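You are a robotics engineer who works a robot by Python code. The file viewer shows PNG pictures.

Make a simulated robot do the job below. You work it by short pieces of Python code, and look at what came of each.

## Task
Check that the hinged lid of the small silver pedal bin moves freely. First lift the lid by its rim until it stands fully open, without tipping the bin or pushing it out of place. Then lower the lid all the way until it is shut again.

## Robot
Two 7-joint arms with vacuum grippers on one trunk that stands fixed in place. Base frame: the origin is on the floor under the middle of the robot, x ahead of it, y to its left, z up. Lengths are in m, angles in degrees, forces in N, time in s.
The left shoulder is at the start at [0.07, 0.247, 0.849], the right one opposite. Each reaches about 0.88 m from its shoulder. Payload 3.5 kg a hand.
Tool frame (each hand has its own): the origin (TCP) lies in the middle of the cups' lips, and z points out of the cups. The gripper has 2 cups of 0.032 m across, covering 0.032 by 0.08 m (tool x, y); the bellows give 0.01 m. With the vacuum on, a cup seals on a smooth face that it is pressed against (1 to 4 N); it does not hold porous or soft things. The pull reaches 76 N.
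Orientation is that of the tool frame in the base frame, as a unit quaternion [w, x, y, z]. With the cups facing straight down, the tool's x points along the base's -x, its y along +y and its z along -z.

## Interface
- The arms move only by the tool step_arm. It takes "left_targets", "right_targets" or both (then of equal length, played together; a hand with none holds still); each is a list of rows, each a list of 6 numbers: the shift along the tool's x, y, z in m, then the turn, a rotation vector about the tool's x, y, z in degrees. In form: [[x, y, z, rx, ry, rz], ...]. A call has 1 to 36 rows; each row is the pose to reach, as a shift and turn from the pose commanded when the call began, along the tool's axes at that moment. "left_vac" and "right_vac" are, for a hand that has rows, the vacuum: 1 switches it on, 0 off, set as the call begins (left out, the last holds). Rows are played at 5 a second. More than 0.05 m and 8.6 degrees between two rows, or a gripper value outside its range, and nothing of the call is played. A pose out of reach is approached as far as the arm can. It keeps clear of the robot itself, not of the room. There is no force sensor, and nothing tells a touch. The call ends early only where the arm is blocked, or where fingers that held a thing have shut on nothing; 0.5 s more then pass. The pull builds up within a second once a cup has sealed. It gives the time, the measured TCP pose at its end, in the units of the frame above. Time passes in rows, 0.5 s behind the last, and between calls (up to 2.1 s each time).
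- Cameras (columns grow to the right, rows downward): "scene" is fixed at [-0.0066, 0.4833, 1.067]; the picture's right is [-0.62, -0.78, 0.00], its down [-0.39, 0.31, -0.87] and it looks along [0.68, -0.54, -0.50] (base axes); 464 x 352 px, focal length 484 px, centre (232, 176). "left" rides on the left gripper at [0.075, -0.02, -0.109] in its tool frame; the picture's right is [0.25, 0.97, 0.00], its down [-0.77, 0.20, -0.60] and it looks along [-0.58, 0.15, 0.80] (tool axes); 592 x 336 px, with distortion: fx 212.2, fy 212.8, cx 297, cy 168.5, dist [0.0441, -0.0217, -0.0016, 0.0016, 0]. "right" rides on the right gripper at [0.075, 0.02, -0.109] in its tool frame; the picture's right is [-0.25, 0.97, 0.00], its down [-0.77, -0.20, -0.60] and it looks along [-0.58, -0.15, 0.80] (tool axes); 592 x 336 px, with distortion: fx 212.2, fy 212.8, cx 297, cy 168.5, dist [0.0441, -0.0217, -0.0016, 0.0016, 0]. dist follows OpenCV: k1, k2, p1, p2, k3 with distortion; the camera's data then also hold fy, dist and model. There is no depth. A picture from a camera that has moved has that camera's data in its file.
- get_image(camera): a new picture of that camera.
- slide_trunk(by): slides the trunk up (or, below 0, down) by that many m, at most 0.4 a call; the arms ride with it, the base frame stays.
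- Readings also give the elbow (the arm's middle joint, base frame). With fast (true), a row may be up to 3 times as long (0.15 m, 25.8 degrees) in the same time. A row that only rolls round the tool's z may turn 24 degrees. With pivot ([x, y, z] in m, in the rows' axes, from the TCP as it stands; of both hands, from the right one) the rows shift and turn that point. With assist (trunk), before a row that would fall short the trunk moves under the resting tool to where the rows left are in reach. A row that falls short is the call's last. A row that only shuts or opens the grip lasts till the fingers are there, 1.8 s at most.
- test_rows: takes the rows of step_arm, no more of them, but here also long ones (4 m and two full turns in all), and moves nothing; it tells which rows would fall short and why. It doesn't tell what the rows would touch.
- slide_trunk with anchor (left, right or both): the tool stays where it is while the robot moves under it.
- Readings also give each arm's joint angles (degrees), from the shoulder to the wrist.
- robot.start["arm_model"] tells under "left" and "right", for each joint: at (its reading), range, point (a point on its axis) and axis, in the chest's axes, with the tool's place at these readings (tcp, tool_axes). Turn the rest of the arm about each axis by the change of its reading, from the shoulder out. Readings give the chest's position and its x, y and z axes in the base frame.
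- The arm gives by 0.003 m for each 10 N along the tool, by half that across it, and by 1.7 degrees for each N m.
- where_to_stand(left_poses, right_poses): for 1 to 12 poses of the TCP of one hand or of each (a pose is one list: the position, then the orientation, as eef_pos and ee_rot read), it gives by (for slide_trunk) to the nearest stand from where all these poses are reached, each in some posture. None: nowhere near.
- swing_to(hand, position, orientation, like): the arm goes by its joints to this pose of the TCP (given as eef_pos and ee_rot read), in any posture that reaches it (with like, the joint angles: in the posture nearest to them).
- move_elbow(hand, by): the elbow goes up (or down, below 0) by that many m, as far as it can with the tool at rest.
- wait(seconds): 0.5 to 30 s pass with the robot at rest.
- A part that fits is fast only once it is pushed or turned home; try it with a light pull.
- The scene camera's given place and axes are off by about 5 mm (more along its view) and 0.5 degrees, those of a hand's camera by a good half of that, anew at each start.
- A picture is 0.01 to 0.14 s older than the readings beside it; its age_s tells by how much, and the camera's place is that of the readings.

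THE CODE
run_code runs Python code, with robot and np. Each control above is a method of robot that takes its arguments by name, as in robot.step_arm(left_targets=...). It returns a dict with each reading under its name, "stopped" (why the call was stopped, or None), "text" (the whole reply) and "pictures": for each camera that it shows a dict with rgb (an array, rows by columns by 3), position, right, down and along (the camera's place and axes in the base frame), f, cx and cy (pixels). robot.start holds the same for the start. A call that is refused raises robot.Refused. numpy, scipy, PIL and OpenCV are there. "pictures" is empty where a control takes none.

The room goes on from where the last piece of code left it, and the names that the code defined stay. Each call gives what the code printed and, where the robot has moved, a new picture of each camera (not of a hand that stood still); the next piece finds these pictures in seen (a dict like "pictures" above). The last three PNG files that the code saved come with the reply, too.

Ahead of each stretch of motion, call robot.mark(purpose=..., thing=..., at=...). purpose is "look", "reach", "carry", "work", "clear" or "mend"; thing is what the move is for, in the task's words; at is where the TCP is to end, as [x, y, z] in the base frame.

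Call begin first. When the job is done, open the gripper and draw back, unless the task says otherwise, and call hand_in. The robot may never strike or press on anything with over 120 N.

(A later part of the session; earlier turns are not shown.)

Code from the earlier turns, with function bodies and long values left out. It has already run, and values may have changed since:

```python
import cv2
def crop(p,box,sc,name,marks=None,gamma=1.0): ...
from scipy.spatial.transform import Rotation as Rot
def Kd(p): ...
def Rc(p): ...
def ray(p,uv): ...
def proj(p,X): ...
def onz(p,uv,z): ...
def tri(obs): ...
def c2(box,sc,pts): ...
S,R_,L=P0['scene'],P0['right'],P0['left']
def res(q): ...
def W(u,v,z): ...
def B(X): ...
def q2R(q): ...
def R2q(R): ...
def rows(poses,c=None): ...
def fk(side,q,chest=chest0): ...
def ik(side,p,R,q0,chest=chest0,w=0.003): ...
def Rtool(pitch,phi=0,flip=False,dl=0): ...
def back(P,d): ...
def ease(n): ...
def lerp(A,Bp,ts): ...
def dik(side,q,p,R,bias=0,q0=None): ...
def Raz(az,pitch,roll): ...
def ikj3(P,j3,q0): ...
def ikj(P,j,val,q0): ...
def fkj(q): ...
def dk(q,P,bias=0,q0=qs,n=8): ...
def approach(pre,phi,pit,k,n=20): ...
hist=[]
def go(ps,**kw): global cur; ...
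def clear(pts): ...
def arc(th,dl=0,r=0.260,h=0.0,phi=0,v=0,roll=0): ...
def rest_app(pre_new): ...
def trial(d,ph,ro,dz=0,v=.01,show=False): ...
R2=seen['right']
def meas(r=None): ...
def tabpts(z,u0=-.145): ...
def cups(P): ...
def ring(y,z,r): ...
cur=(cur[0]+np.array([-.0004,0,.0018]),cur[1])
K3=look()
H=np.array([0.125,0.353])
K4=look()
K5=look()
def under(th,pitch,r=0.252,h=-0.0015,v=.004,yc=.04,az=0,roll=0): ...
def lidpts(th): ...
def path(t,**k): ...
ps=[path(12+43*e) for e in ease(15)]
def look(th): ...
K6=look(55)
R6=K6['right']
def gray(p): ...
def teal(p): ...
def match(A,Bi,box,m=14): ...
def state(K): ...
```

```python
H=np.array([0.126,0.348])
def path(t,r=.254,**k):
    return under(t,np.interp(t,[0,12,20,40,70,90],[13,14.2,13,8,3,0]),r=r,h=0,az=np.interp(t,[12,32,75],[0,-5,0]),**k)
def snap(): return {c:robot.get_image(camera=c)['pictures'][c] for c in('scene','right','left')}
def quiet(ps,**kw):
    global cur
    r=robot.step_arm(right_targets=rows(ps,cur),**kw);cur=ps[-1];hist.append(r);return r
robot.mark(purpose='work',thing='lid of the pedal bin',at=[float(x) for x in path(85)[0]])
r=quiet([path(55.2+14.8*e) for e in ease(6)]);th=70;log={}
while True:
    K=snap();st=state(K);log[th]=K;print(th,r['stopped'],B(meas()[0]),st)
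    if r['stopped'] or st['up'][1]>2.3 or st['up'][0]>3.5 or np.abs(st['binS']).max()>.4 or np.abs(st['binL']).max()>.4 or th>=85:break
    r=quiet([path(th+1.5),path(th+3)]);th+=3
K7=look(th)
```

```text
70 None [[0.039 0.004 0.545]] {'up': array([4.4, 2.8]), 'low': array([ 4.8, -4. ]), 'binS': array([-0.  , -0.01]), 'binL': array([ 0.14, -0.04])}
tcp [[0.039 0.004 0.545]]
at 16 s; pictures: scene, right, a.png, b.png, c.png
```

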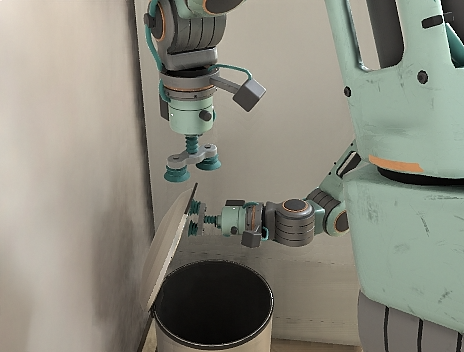

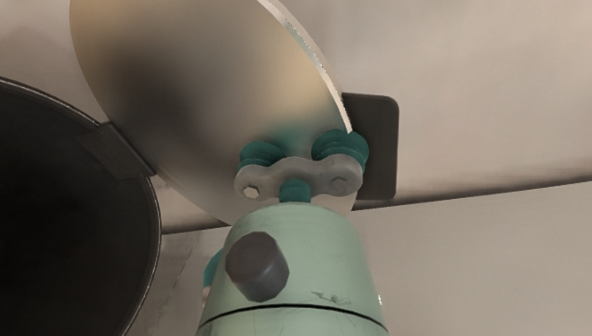

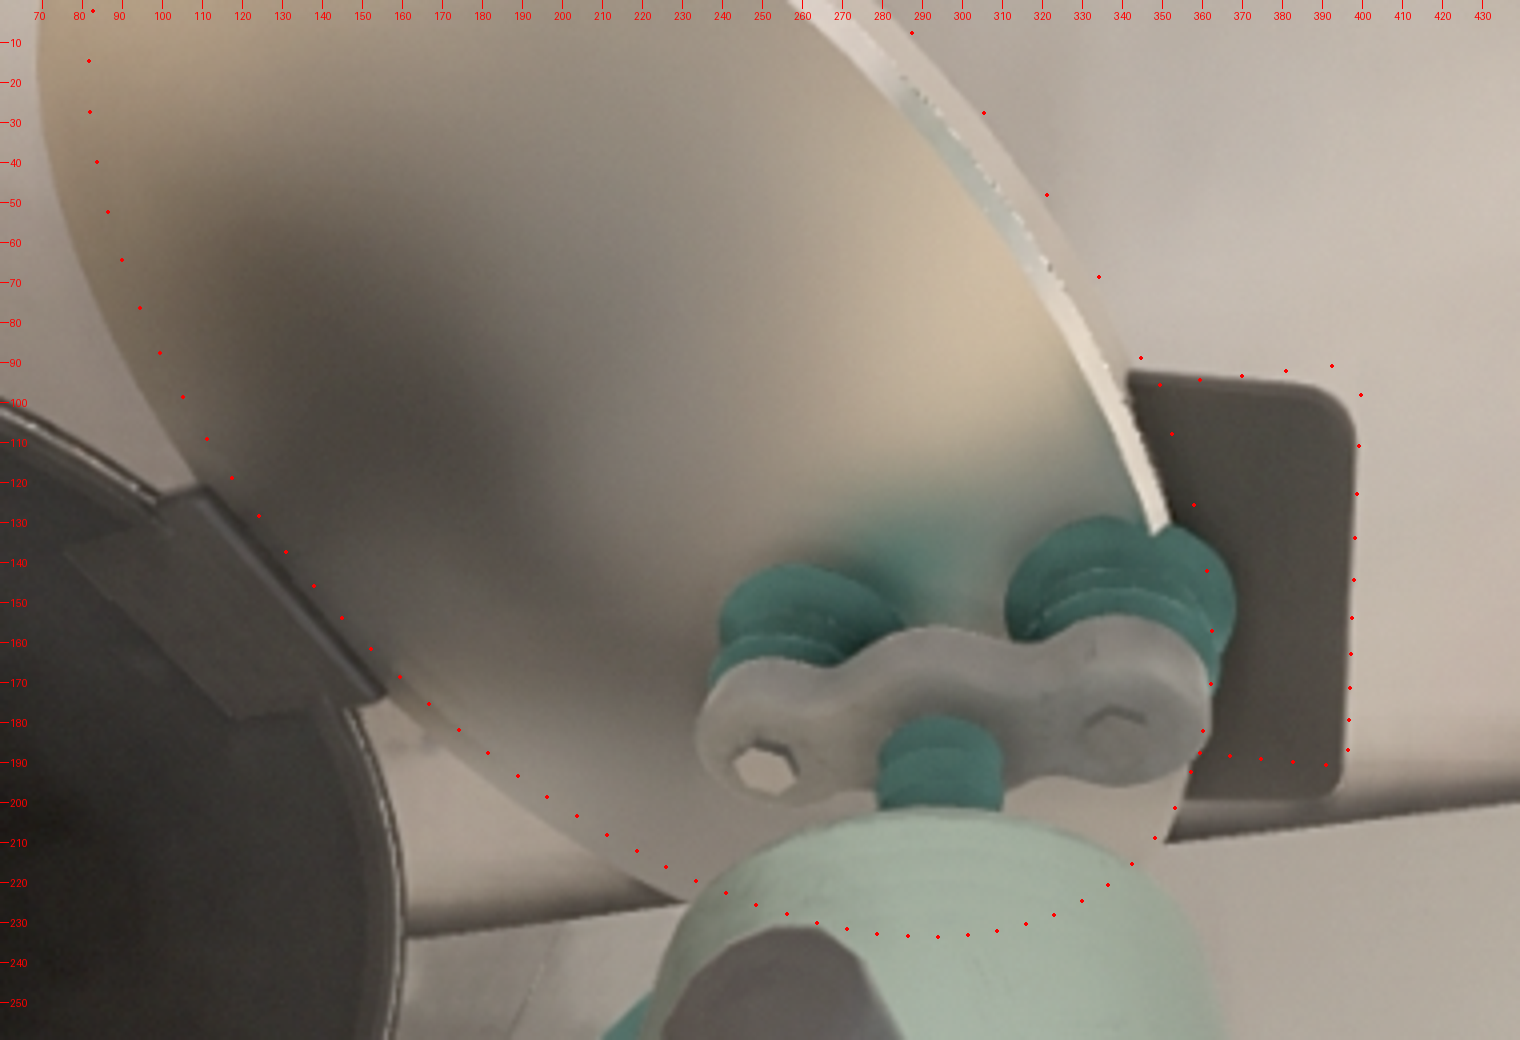

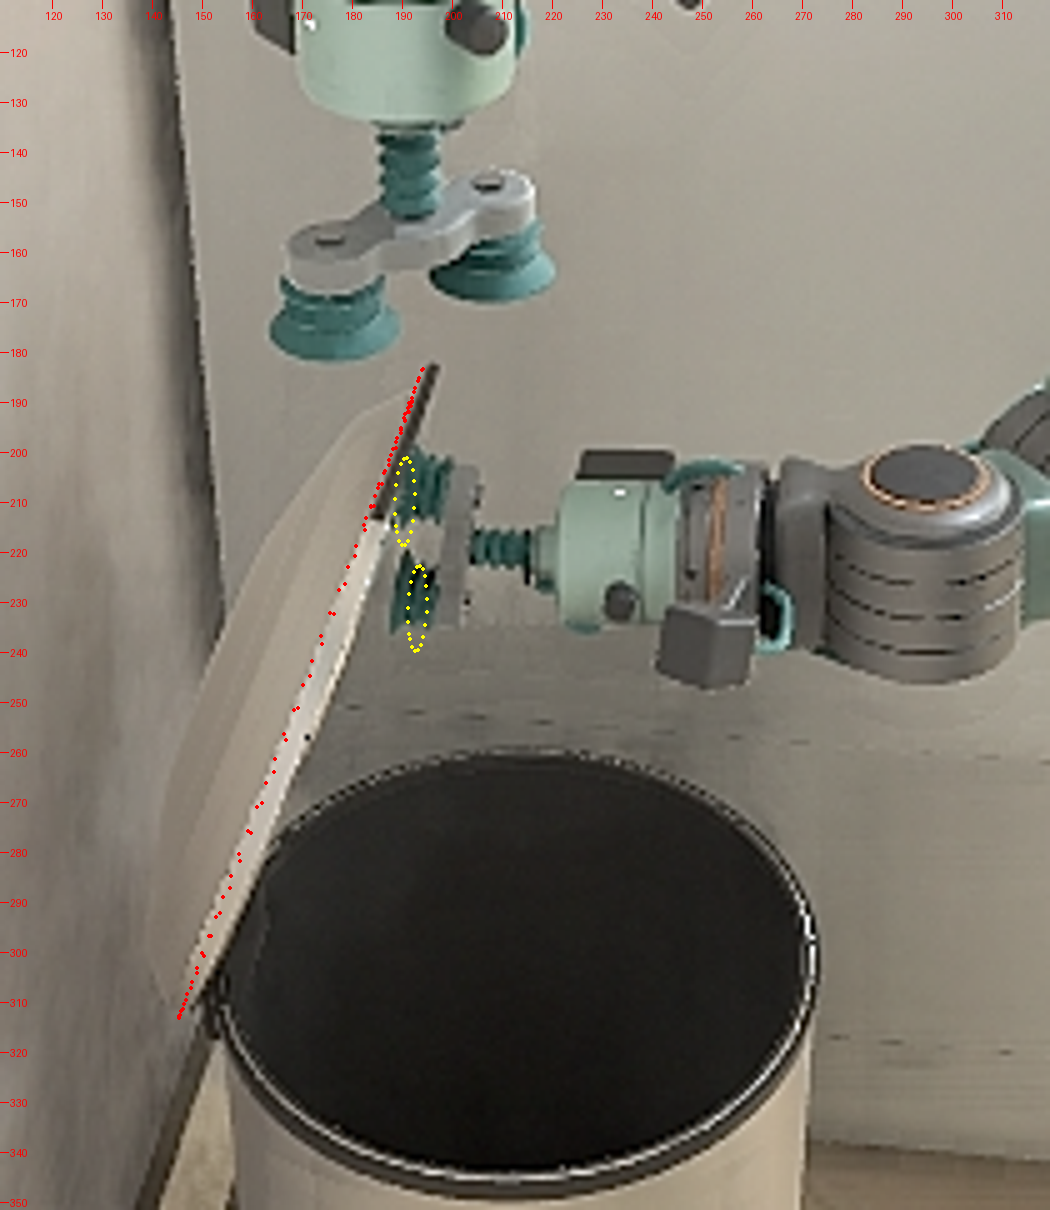

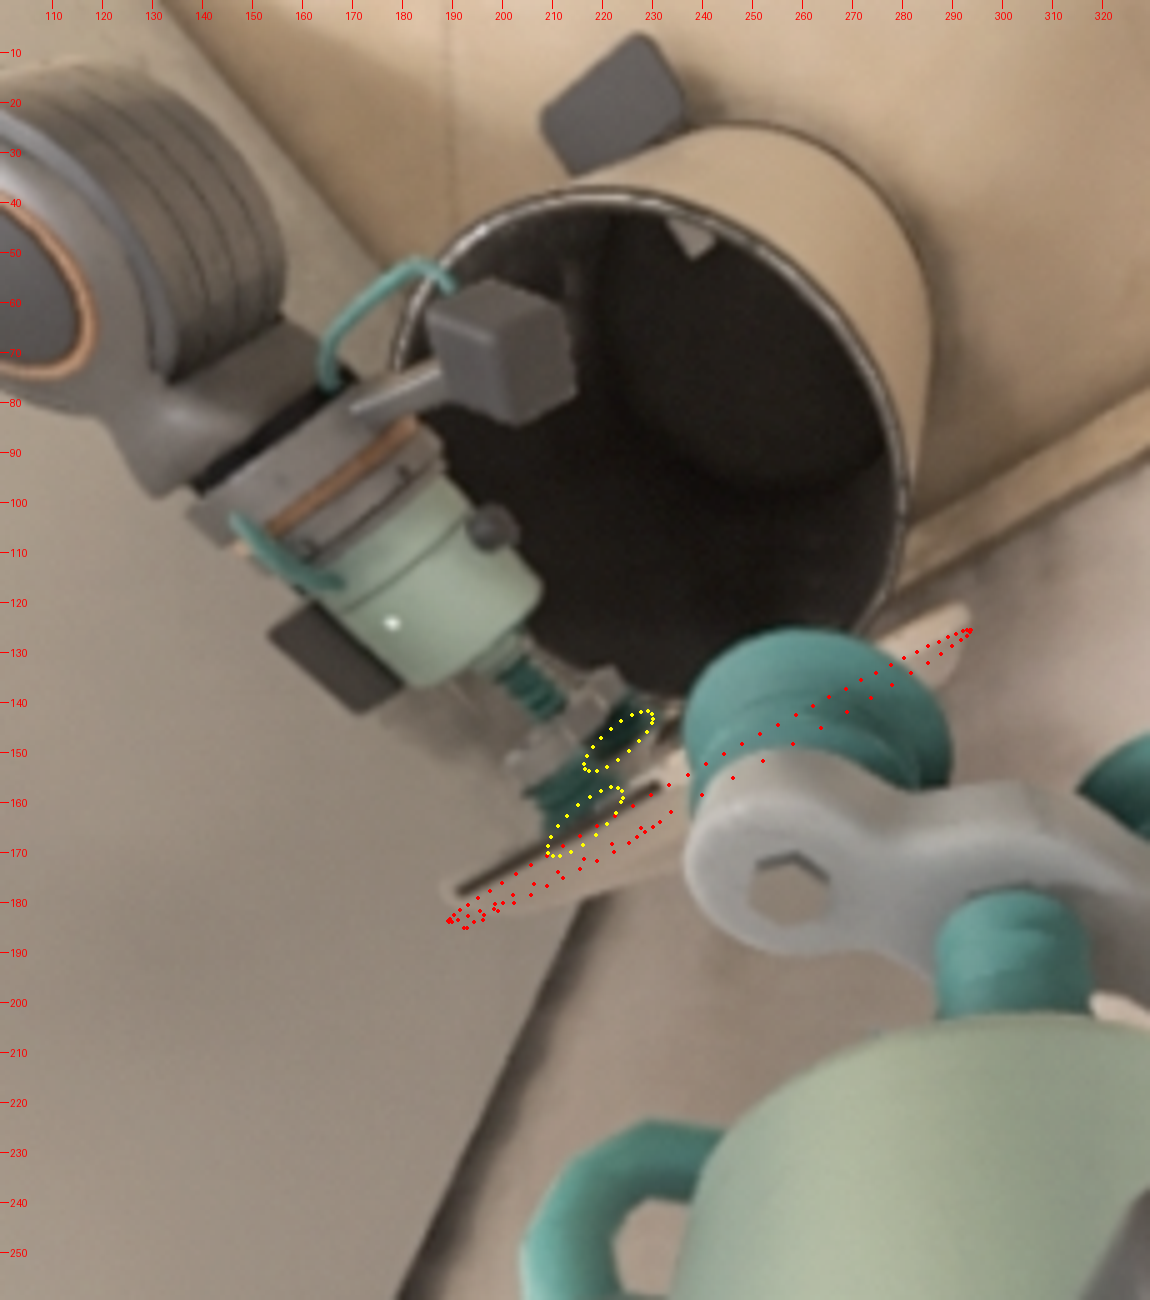

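```python
def tabx(K):
    # tab position in the scene picture, darkest thin line near the lid's top
    g=gray(K['scene']);best=[]
    for a in np.arange(50,110,.1):
        uv=proj(K['scene'],lidpts(a)[71:79])+[-1.5,-1]
        best.append((cv2.remap(g,uv[:,:1].astype(np.float32),uv[:,1:].astype(np.float32),cv2.INTER_LINEAR).mean(),a))
    return round(float(min(best)[1]),1)
print(tabx(K6),tabx(K7))
while True:
    r=quiet([path(th+1.5),path(th+3)]);th+=3
    K=snap();st=state(K);log[th]=K;la=tabx(K);print(th,la,r['stopped'],B(meas()[0]),st)
    if r['stopped'] or st['up'][1]+st['low'][1]>2.5 or th-la>3.6 or la-th>1.5 or np.abs(st['binS']).max()>.35 or th>=88:break
K8=look(la)
```

```text
54.5 68.5
73 71.8 None [[0.048 0.005 0.55 ]] {'up': array([3.7, 2. ]), 'low': array([ 3.9, -3.2]), 'binS': array([ 0., -0.]), 'binL': array([ 0.18, -0.07])}
76 74.9 None [[0.063 0.003 0.553]] {'up': array([4. , 2.1]), 'low': array([ 5. , -4.1]), 'binS': array([ 0., -0.]), 'binL': array([ 0.16, -0.08])}
79 78.6 None [[0.077 0.004 0.556]] {'up': array([2.6, 1.7]), 'low': array([ 3.9, -3.3]), 'binS': array([-0.  , -0.01]), 'binL': array([ 0.12, -0.08])}
82 50.4 None [[0.09  0.002 0.559]] {'up': array([2. , 1.2]), 'low': array([ 2.6, -2.5]), 'binS': array([-0.  , -0.01]), 'binL': array([ 0.05, -0.02])}
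tcp [[0.09  0.002 0.559]]
at 19 s; pictures: scene, right, a.png, b.png, c.png
```

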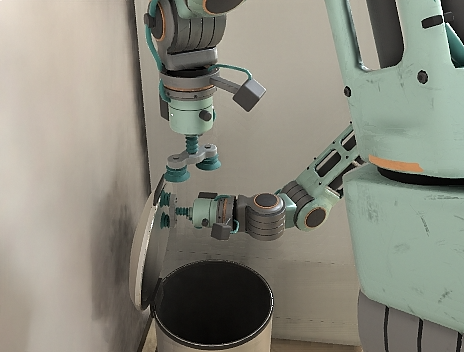

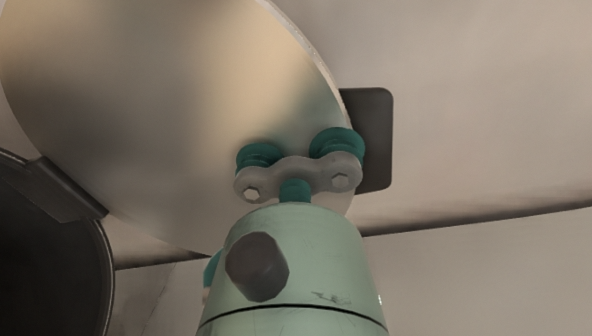

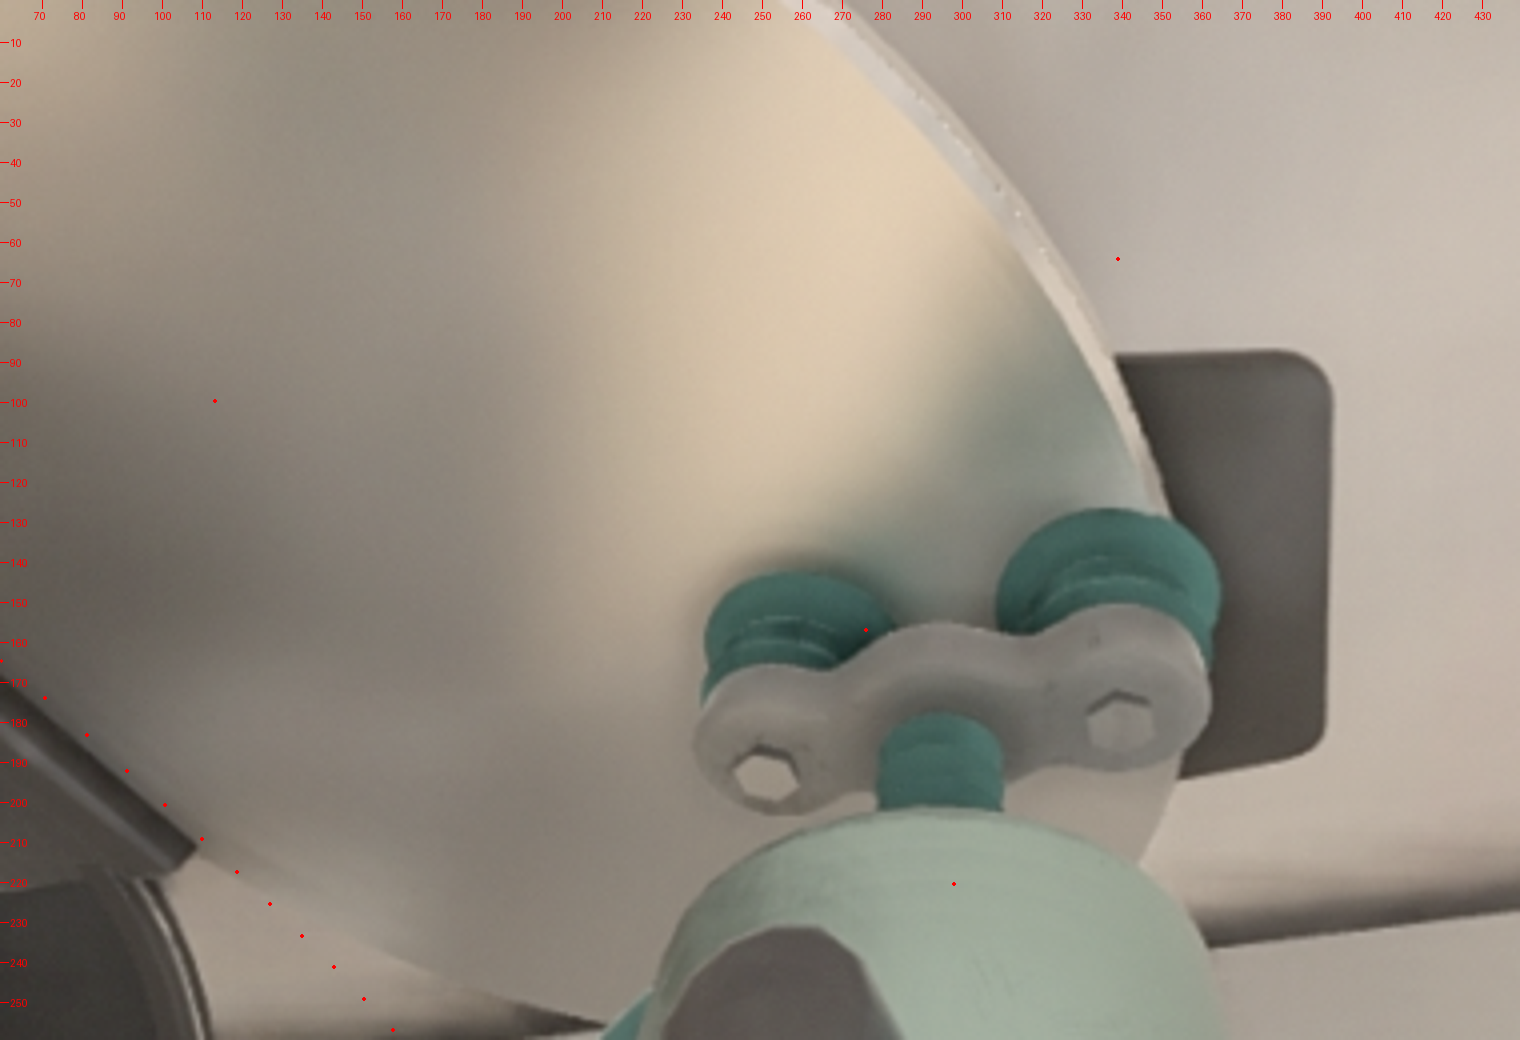

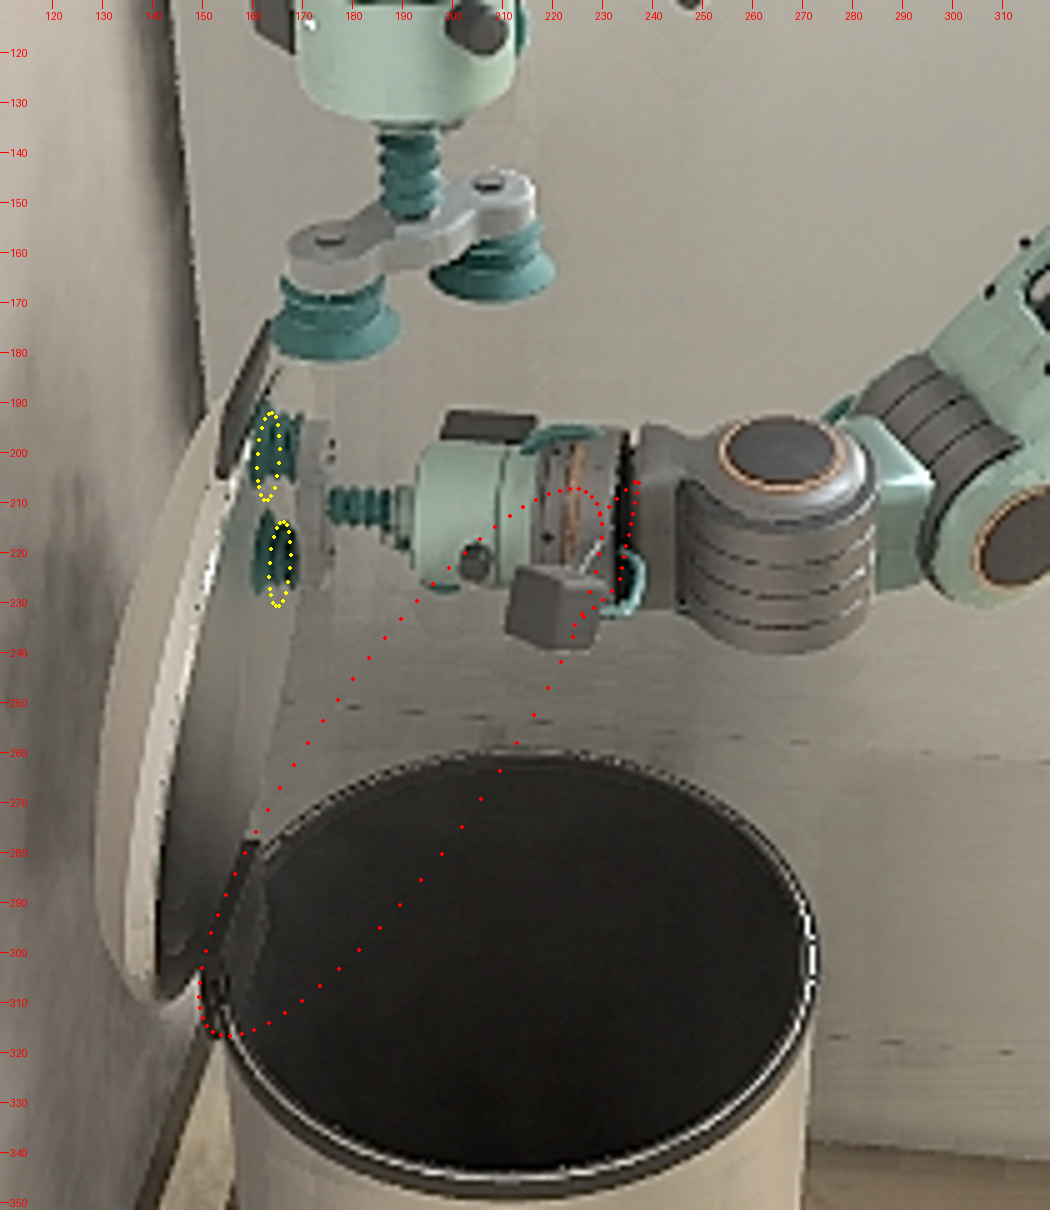

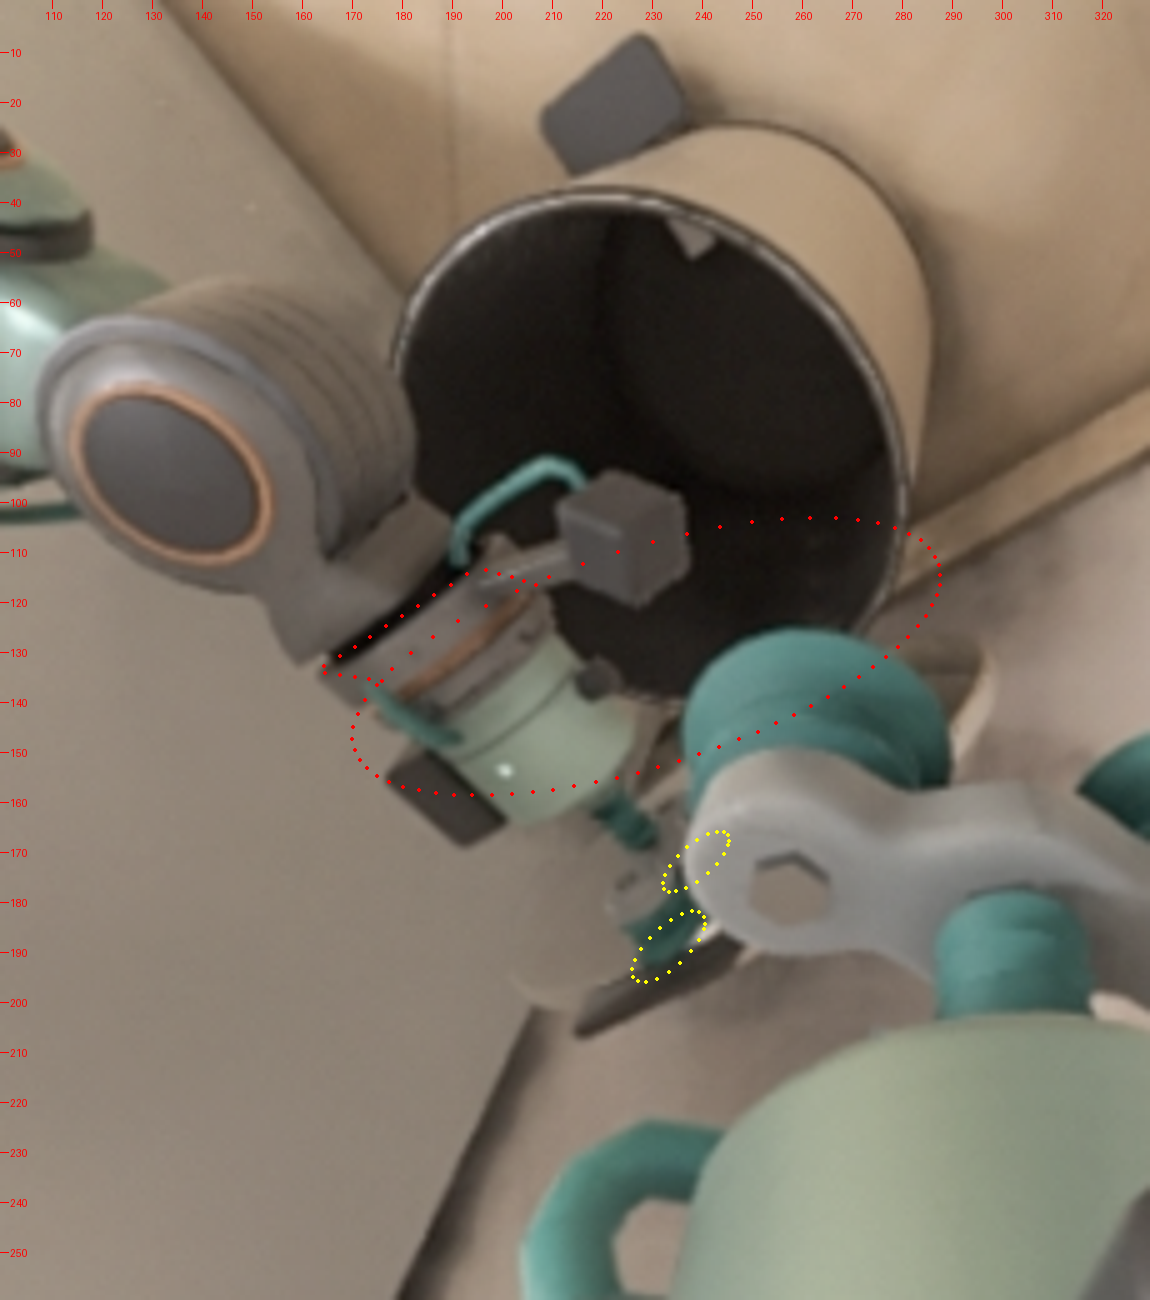

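```python
def tabx(K,lo,hi):
    g=gray(K['scene']);best=[]
    for a in np.arange(lo,hi,.1):
        uv=proj(K['scene'],lidpts(a)[71:79])+[-1.5,-1]
        best.append((cv2.remap(g,uv[:,:1].astype(np.float32),uv[:,1:].astype(np.float32),cv2.INTER_LINEAR).mean(),a))
    return round(float(min(best)[1]),1)
print(tabx(K8,75,105))
robot.mark(purpose='work',thing='lid of the pedal bin',at=[float(x) for x in path(91)[0]])
while True:
    r=quiet([path(th+1.5),path(th+3)]);th+=3
    K=snap();st=state(K);log[th]=K;la=tabx(K,th-6,105);print(th,la,r['stopped'],B(meas()[0]),st)
    if r['stopped'] or st['up'][1]+st['low'][1]>2.0 or th-la>2 or la-th>2 or np.abs(st['binS']).max()>.3 or th>=97:break
K9=look(la)
```

```text
82.0
85 85.2 None [[0.104 0.003 0.561]] {'up': array([2. , 1.1]), 'low': array([ 2.4, -2. ]), 'binS': array([-0.  , -0.01]), 'binL': array([ 0.03, -0.  ])}
88 88.9 None [[0.117 0.004 0.562]] {'up': array([0.4, 0.1]), 'low': array([ 0.8, -0.8]), 'binS': array([-0.  , -0.01]), 'binL': array([ 0.05, -0.01])}
91 92.7 None [[0.13  0.003 0.561]] {'up': array([-0.3, -0.5]), 'low': array([ 0.1, -0.2]), 'binS': array([-0.  , -0.01]), 'binL': array([ 0.06, -0.01])}
94 93.9 None [[0.142 0.004 0.56 ]] {'up': array([-0.2,  4.8]), 'low': array([-3. ,  7.6]), 'binS': array([-0.  , -0.01]), 'binL': array([0.09, 0.02])}
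tcp [[0.142 0.004 0.56 ]]
at 22 s; pictures: scene, right, a.png, b.png, c.png
```

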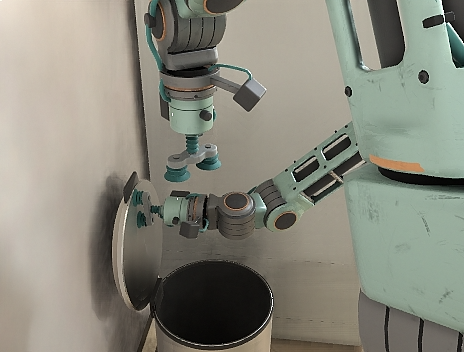

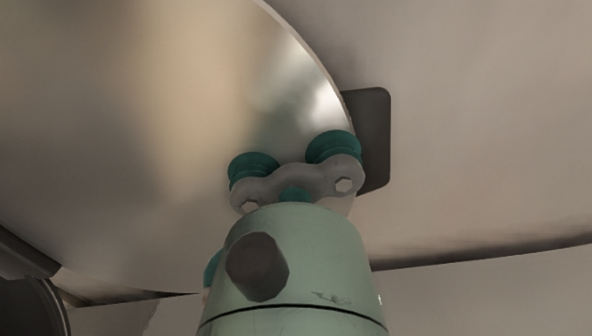

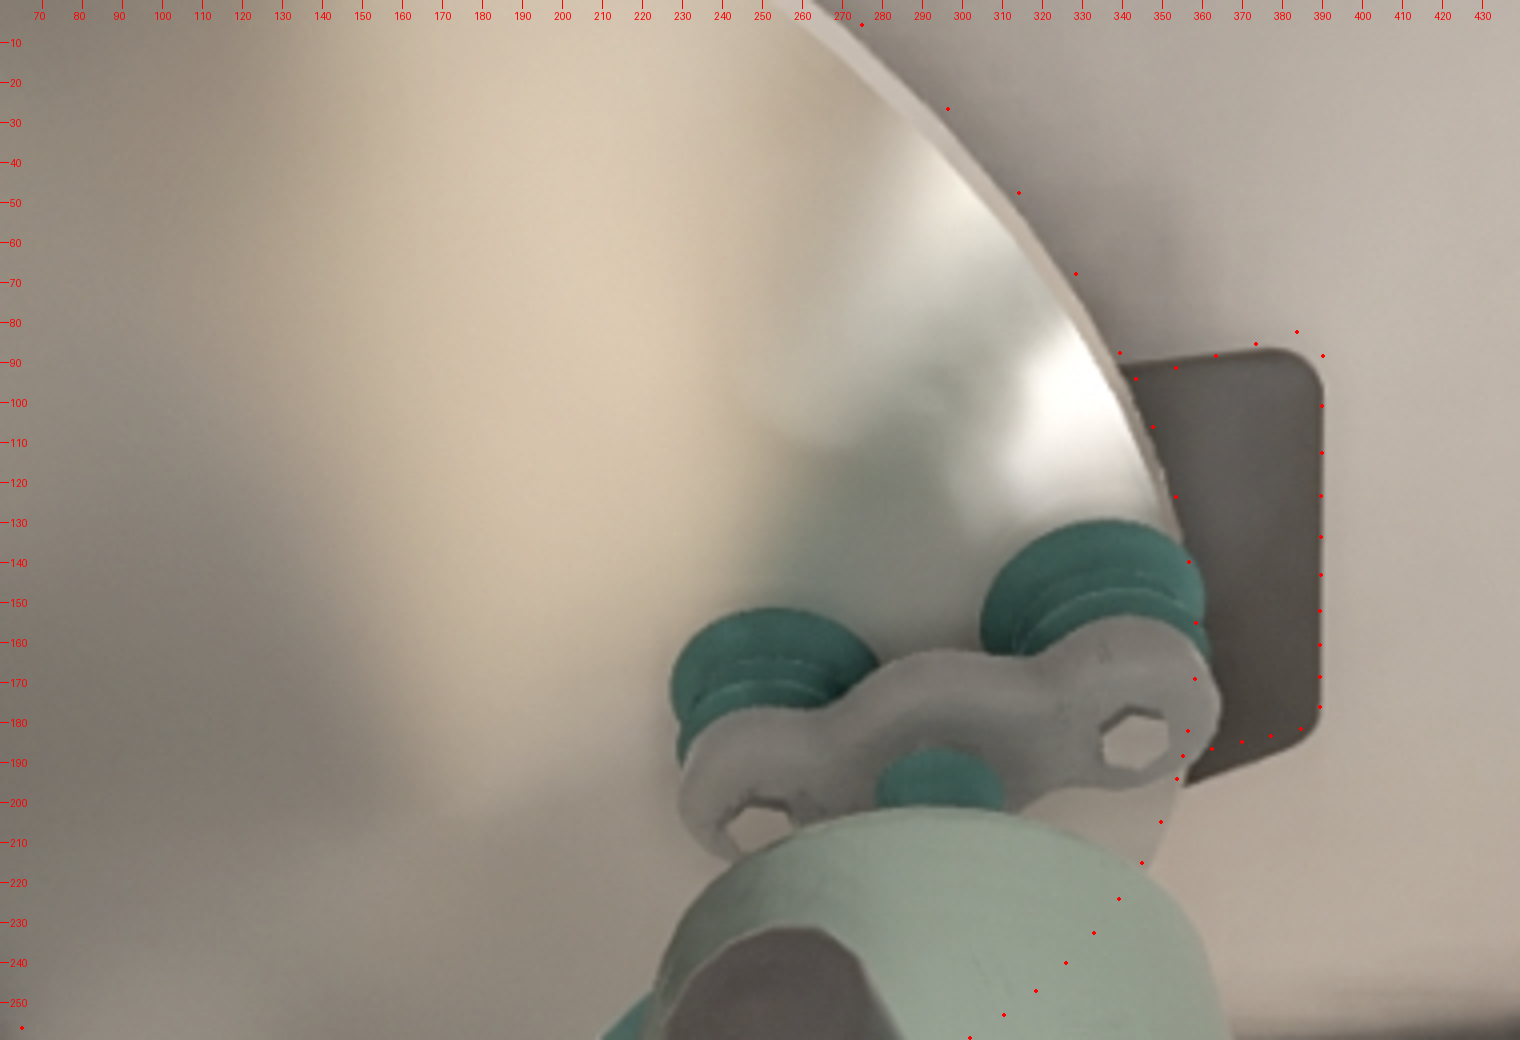

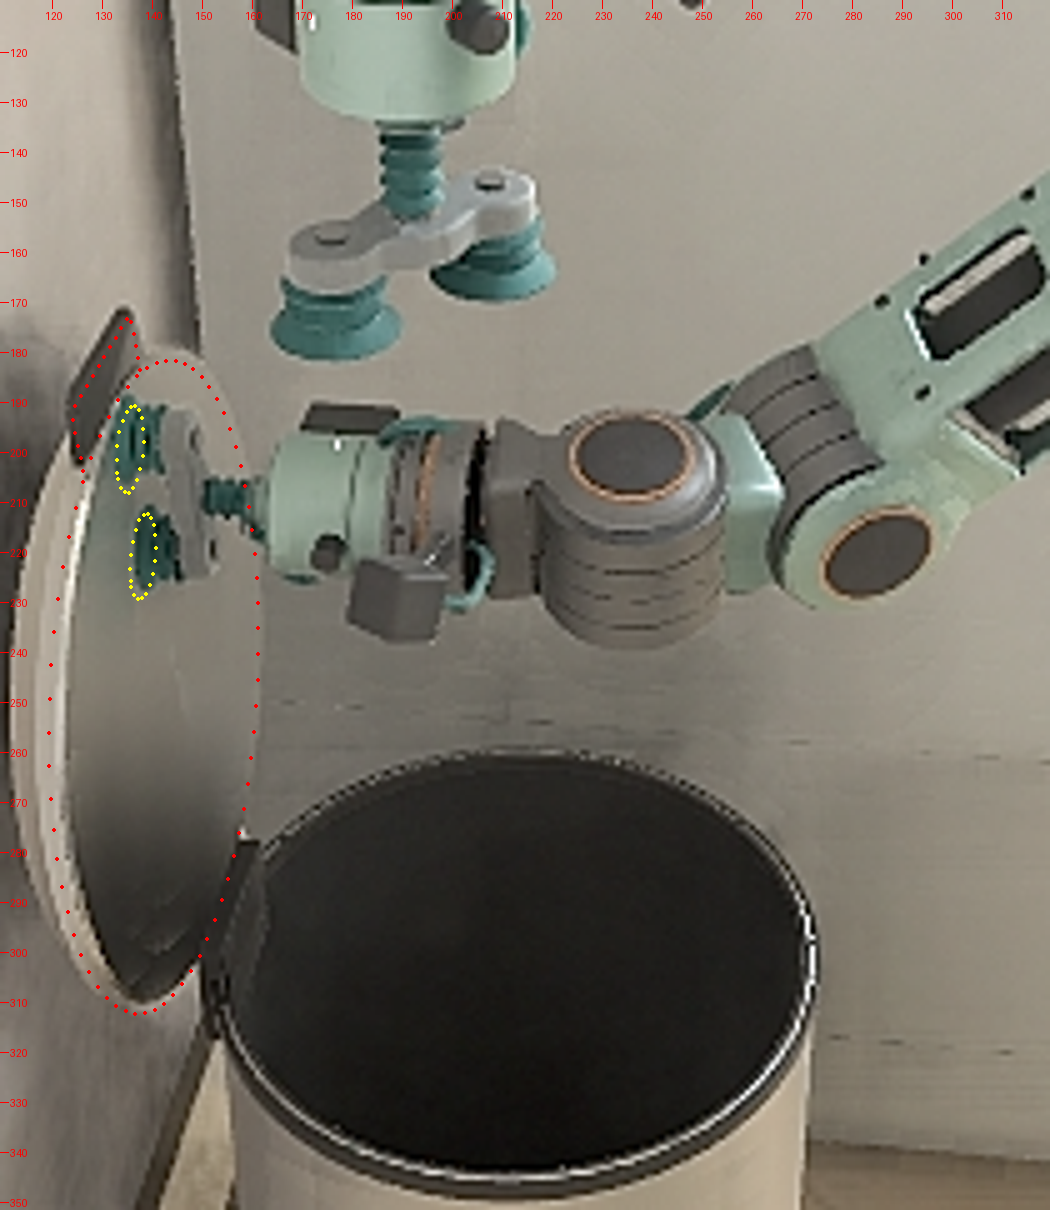

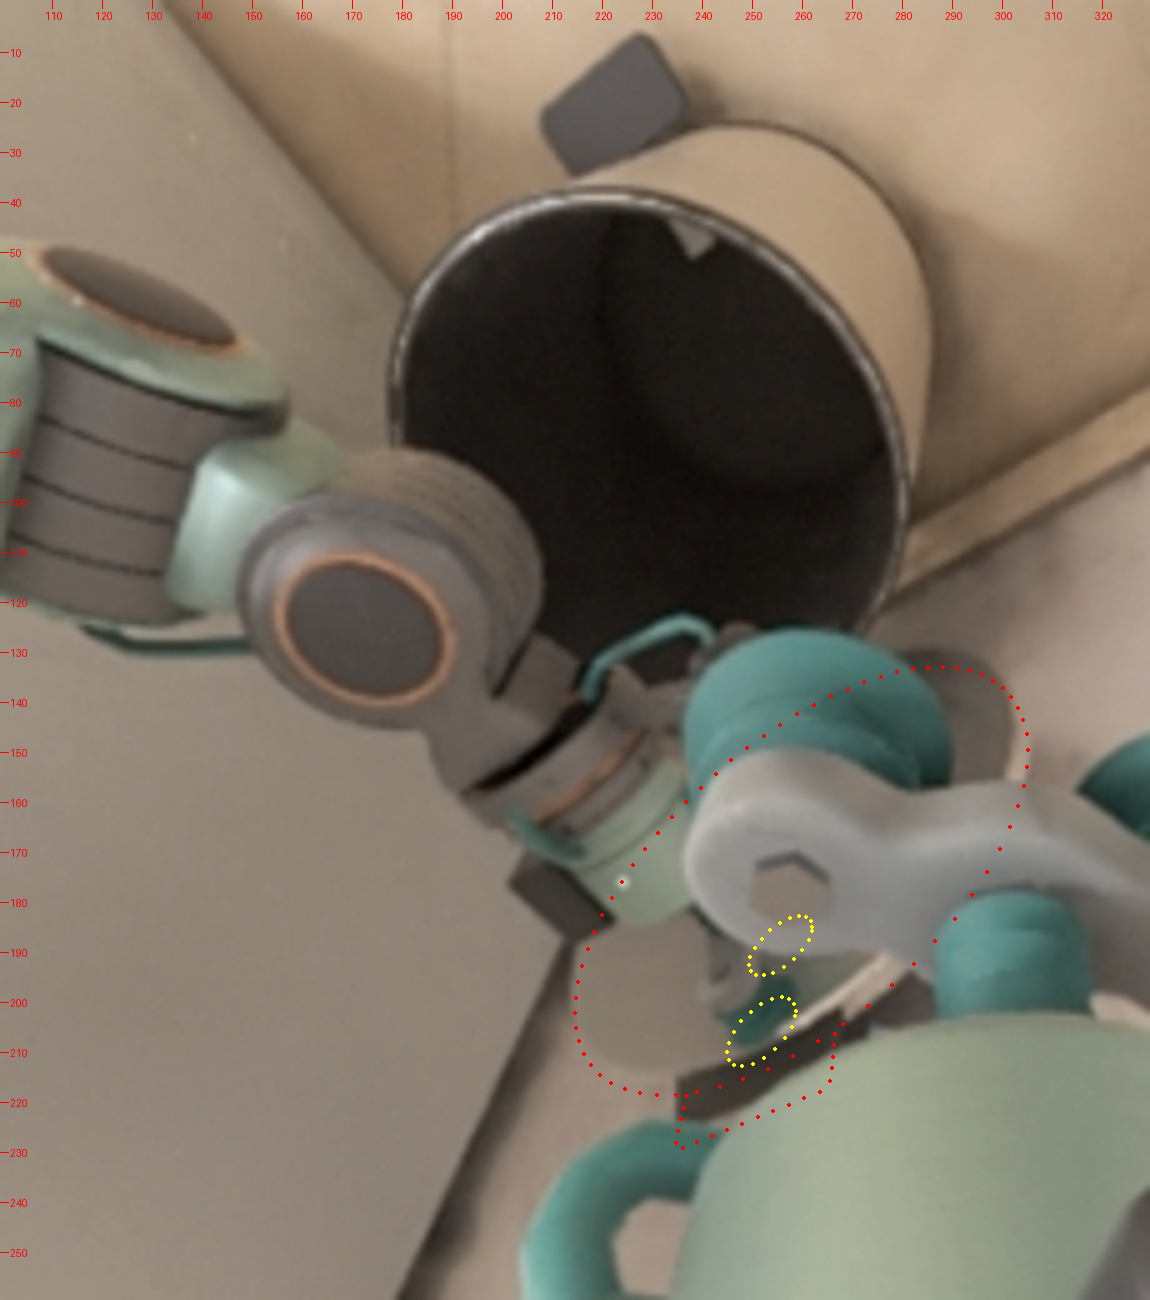

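```python
R0=Rtool(0)
ps=[(W(u,.004,z),R0) for u,z in((.139,.5615),(.132,.561),(.126,.558),(.124,.554))]
robot.mark(purpose='clear',thing='lid of the pedal bin',at=[float(x) for x in ps[-1][0]])
r=go(ps)
K10=look(93.5);print(tabx(K10,80,105),state(K10))
```

```text
clock: 23.1
left_eef_pos: [0.4501, 0.1852, 0.7565]
left_ee_rot: [0.0, 0.0, 1.0, 0.0]
left_joint angles: [161.0, 1.0, 13.0, 120.7, 6.7, -40.7, 7.6]
left_elbow: [0.2145, 0.246, 1.1726]
right_eef_pos: [0.6758, 0.1455, 0.5527]
right_ee_rot: [0.273, 0.274, 0.652, 0.652]
right_joint angles: [76.1, -2.7, 42.8, 60.2, -43.3, 27.7, 9.3]
right_elbow: [0.4104, -0.2105, 0.7407]
right joints allow a turn about the tool's z of: [250.0, -220.0]
trunk travel left (down, up): [-0.345, 0.495]
chest position: [0.0005, 0.0008, 0.8487]
chest axes: [[1.0, 0.0002, -0.0003], [-0.0002, 1.0, -0.0001], [0.0003, 0.0001, 1.0]]
stopped None
err [ 0.    -0.    -0.001] [ 0.031 -0.114  0.075] elbow [[-0.315 -0.063  0.741]] 0.16342449880219712
tcp [[0.124 0.004 0.553]]
93.9 {'up': array([-0.1, -0.3]), 'low': array([ 1. , -1.3]), 'binS': array([-0.  , -0.01]), 'binL': array([ 0.07, -0.  ])}
at 23 s; pictures: scene, right, a.png, b.png, c.png
```

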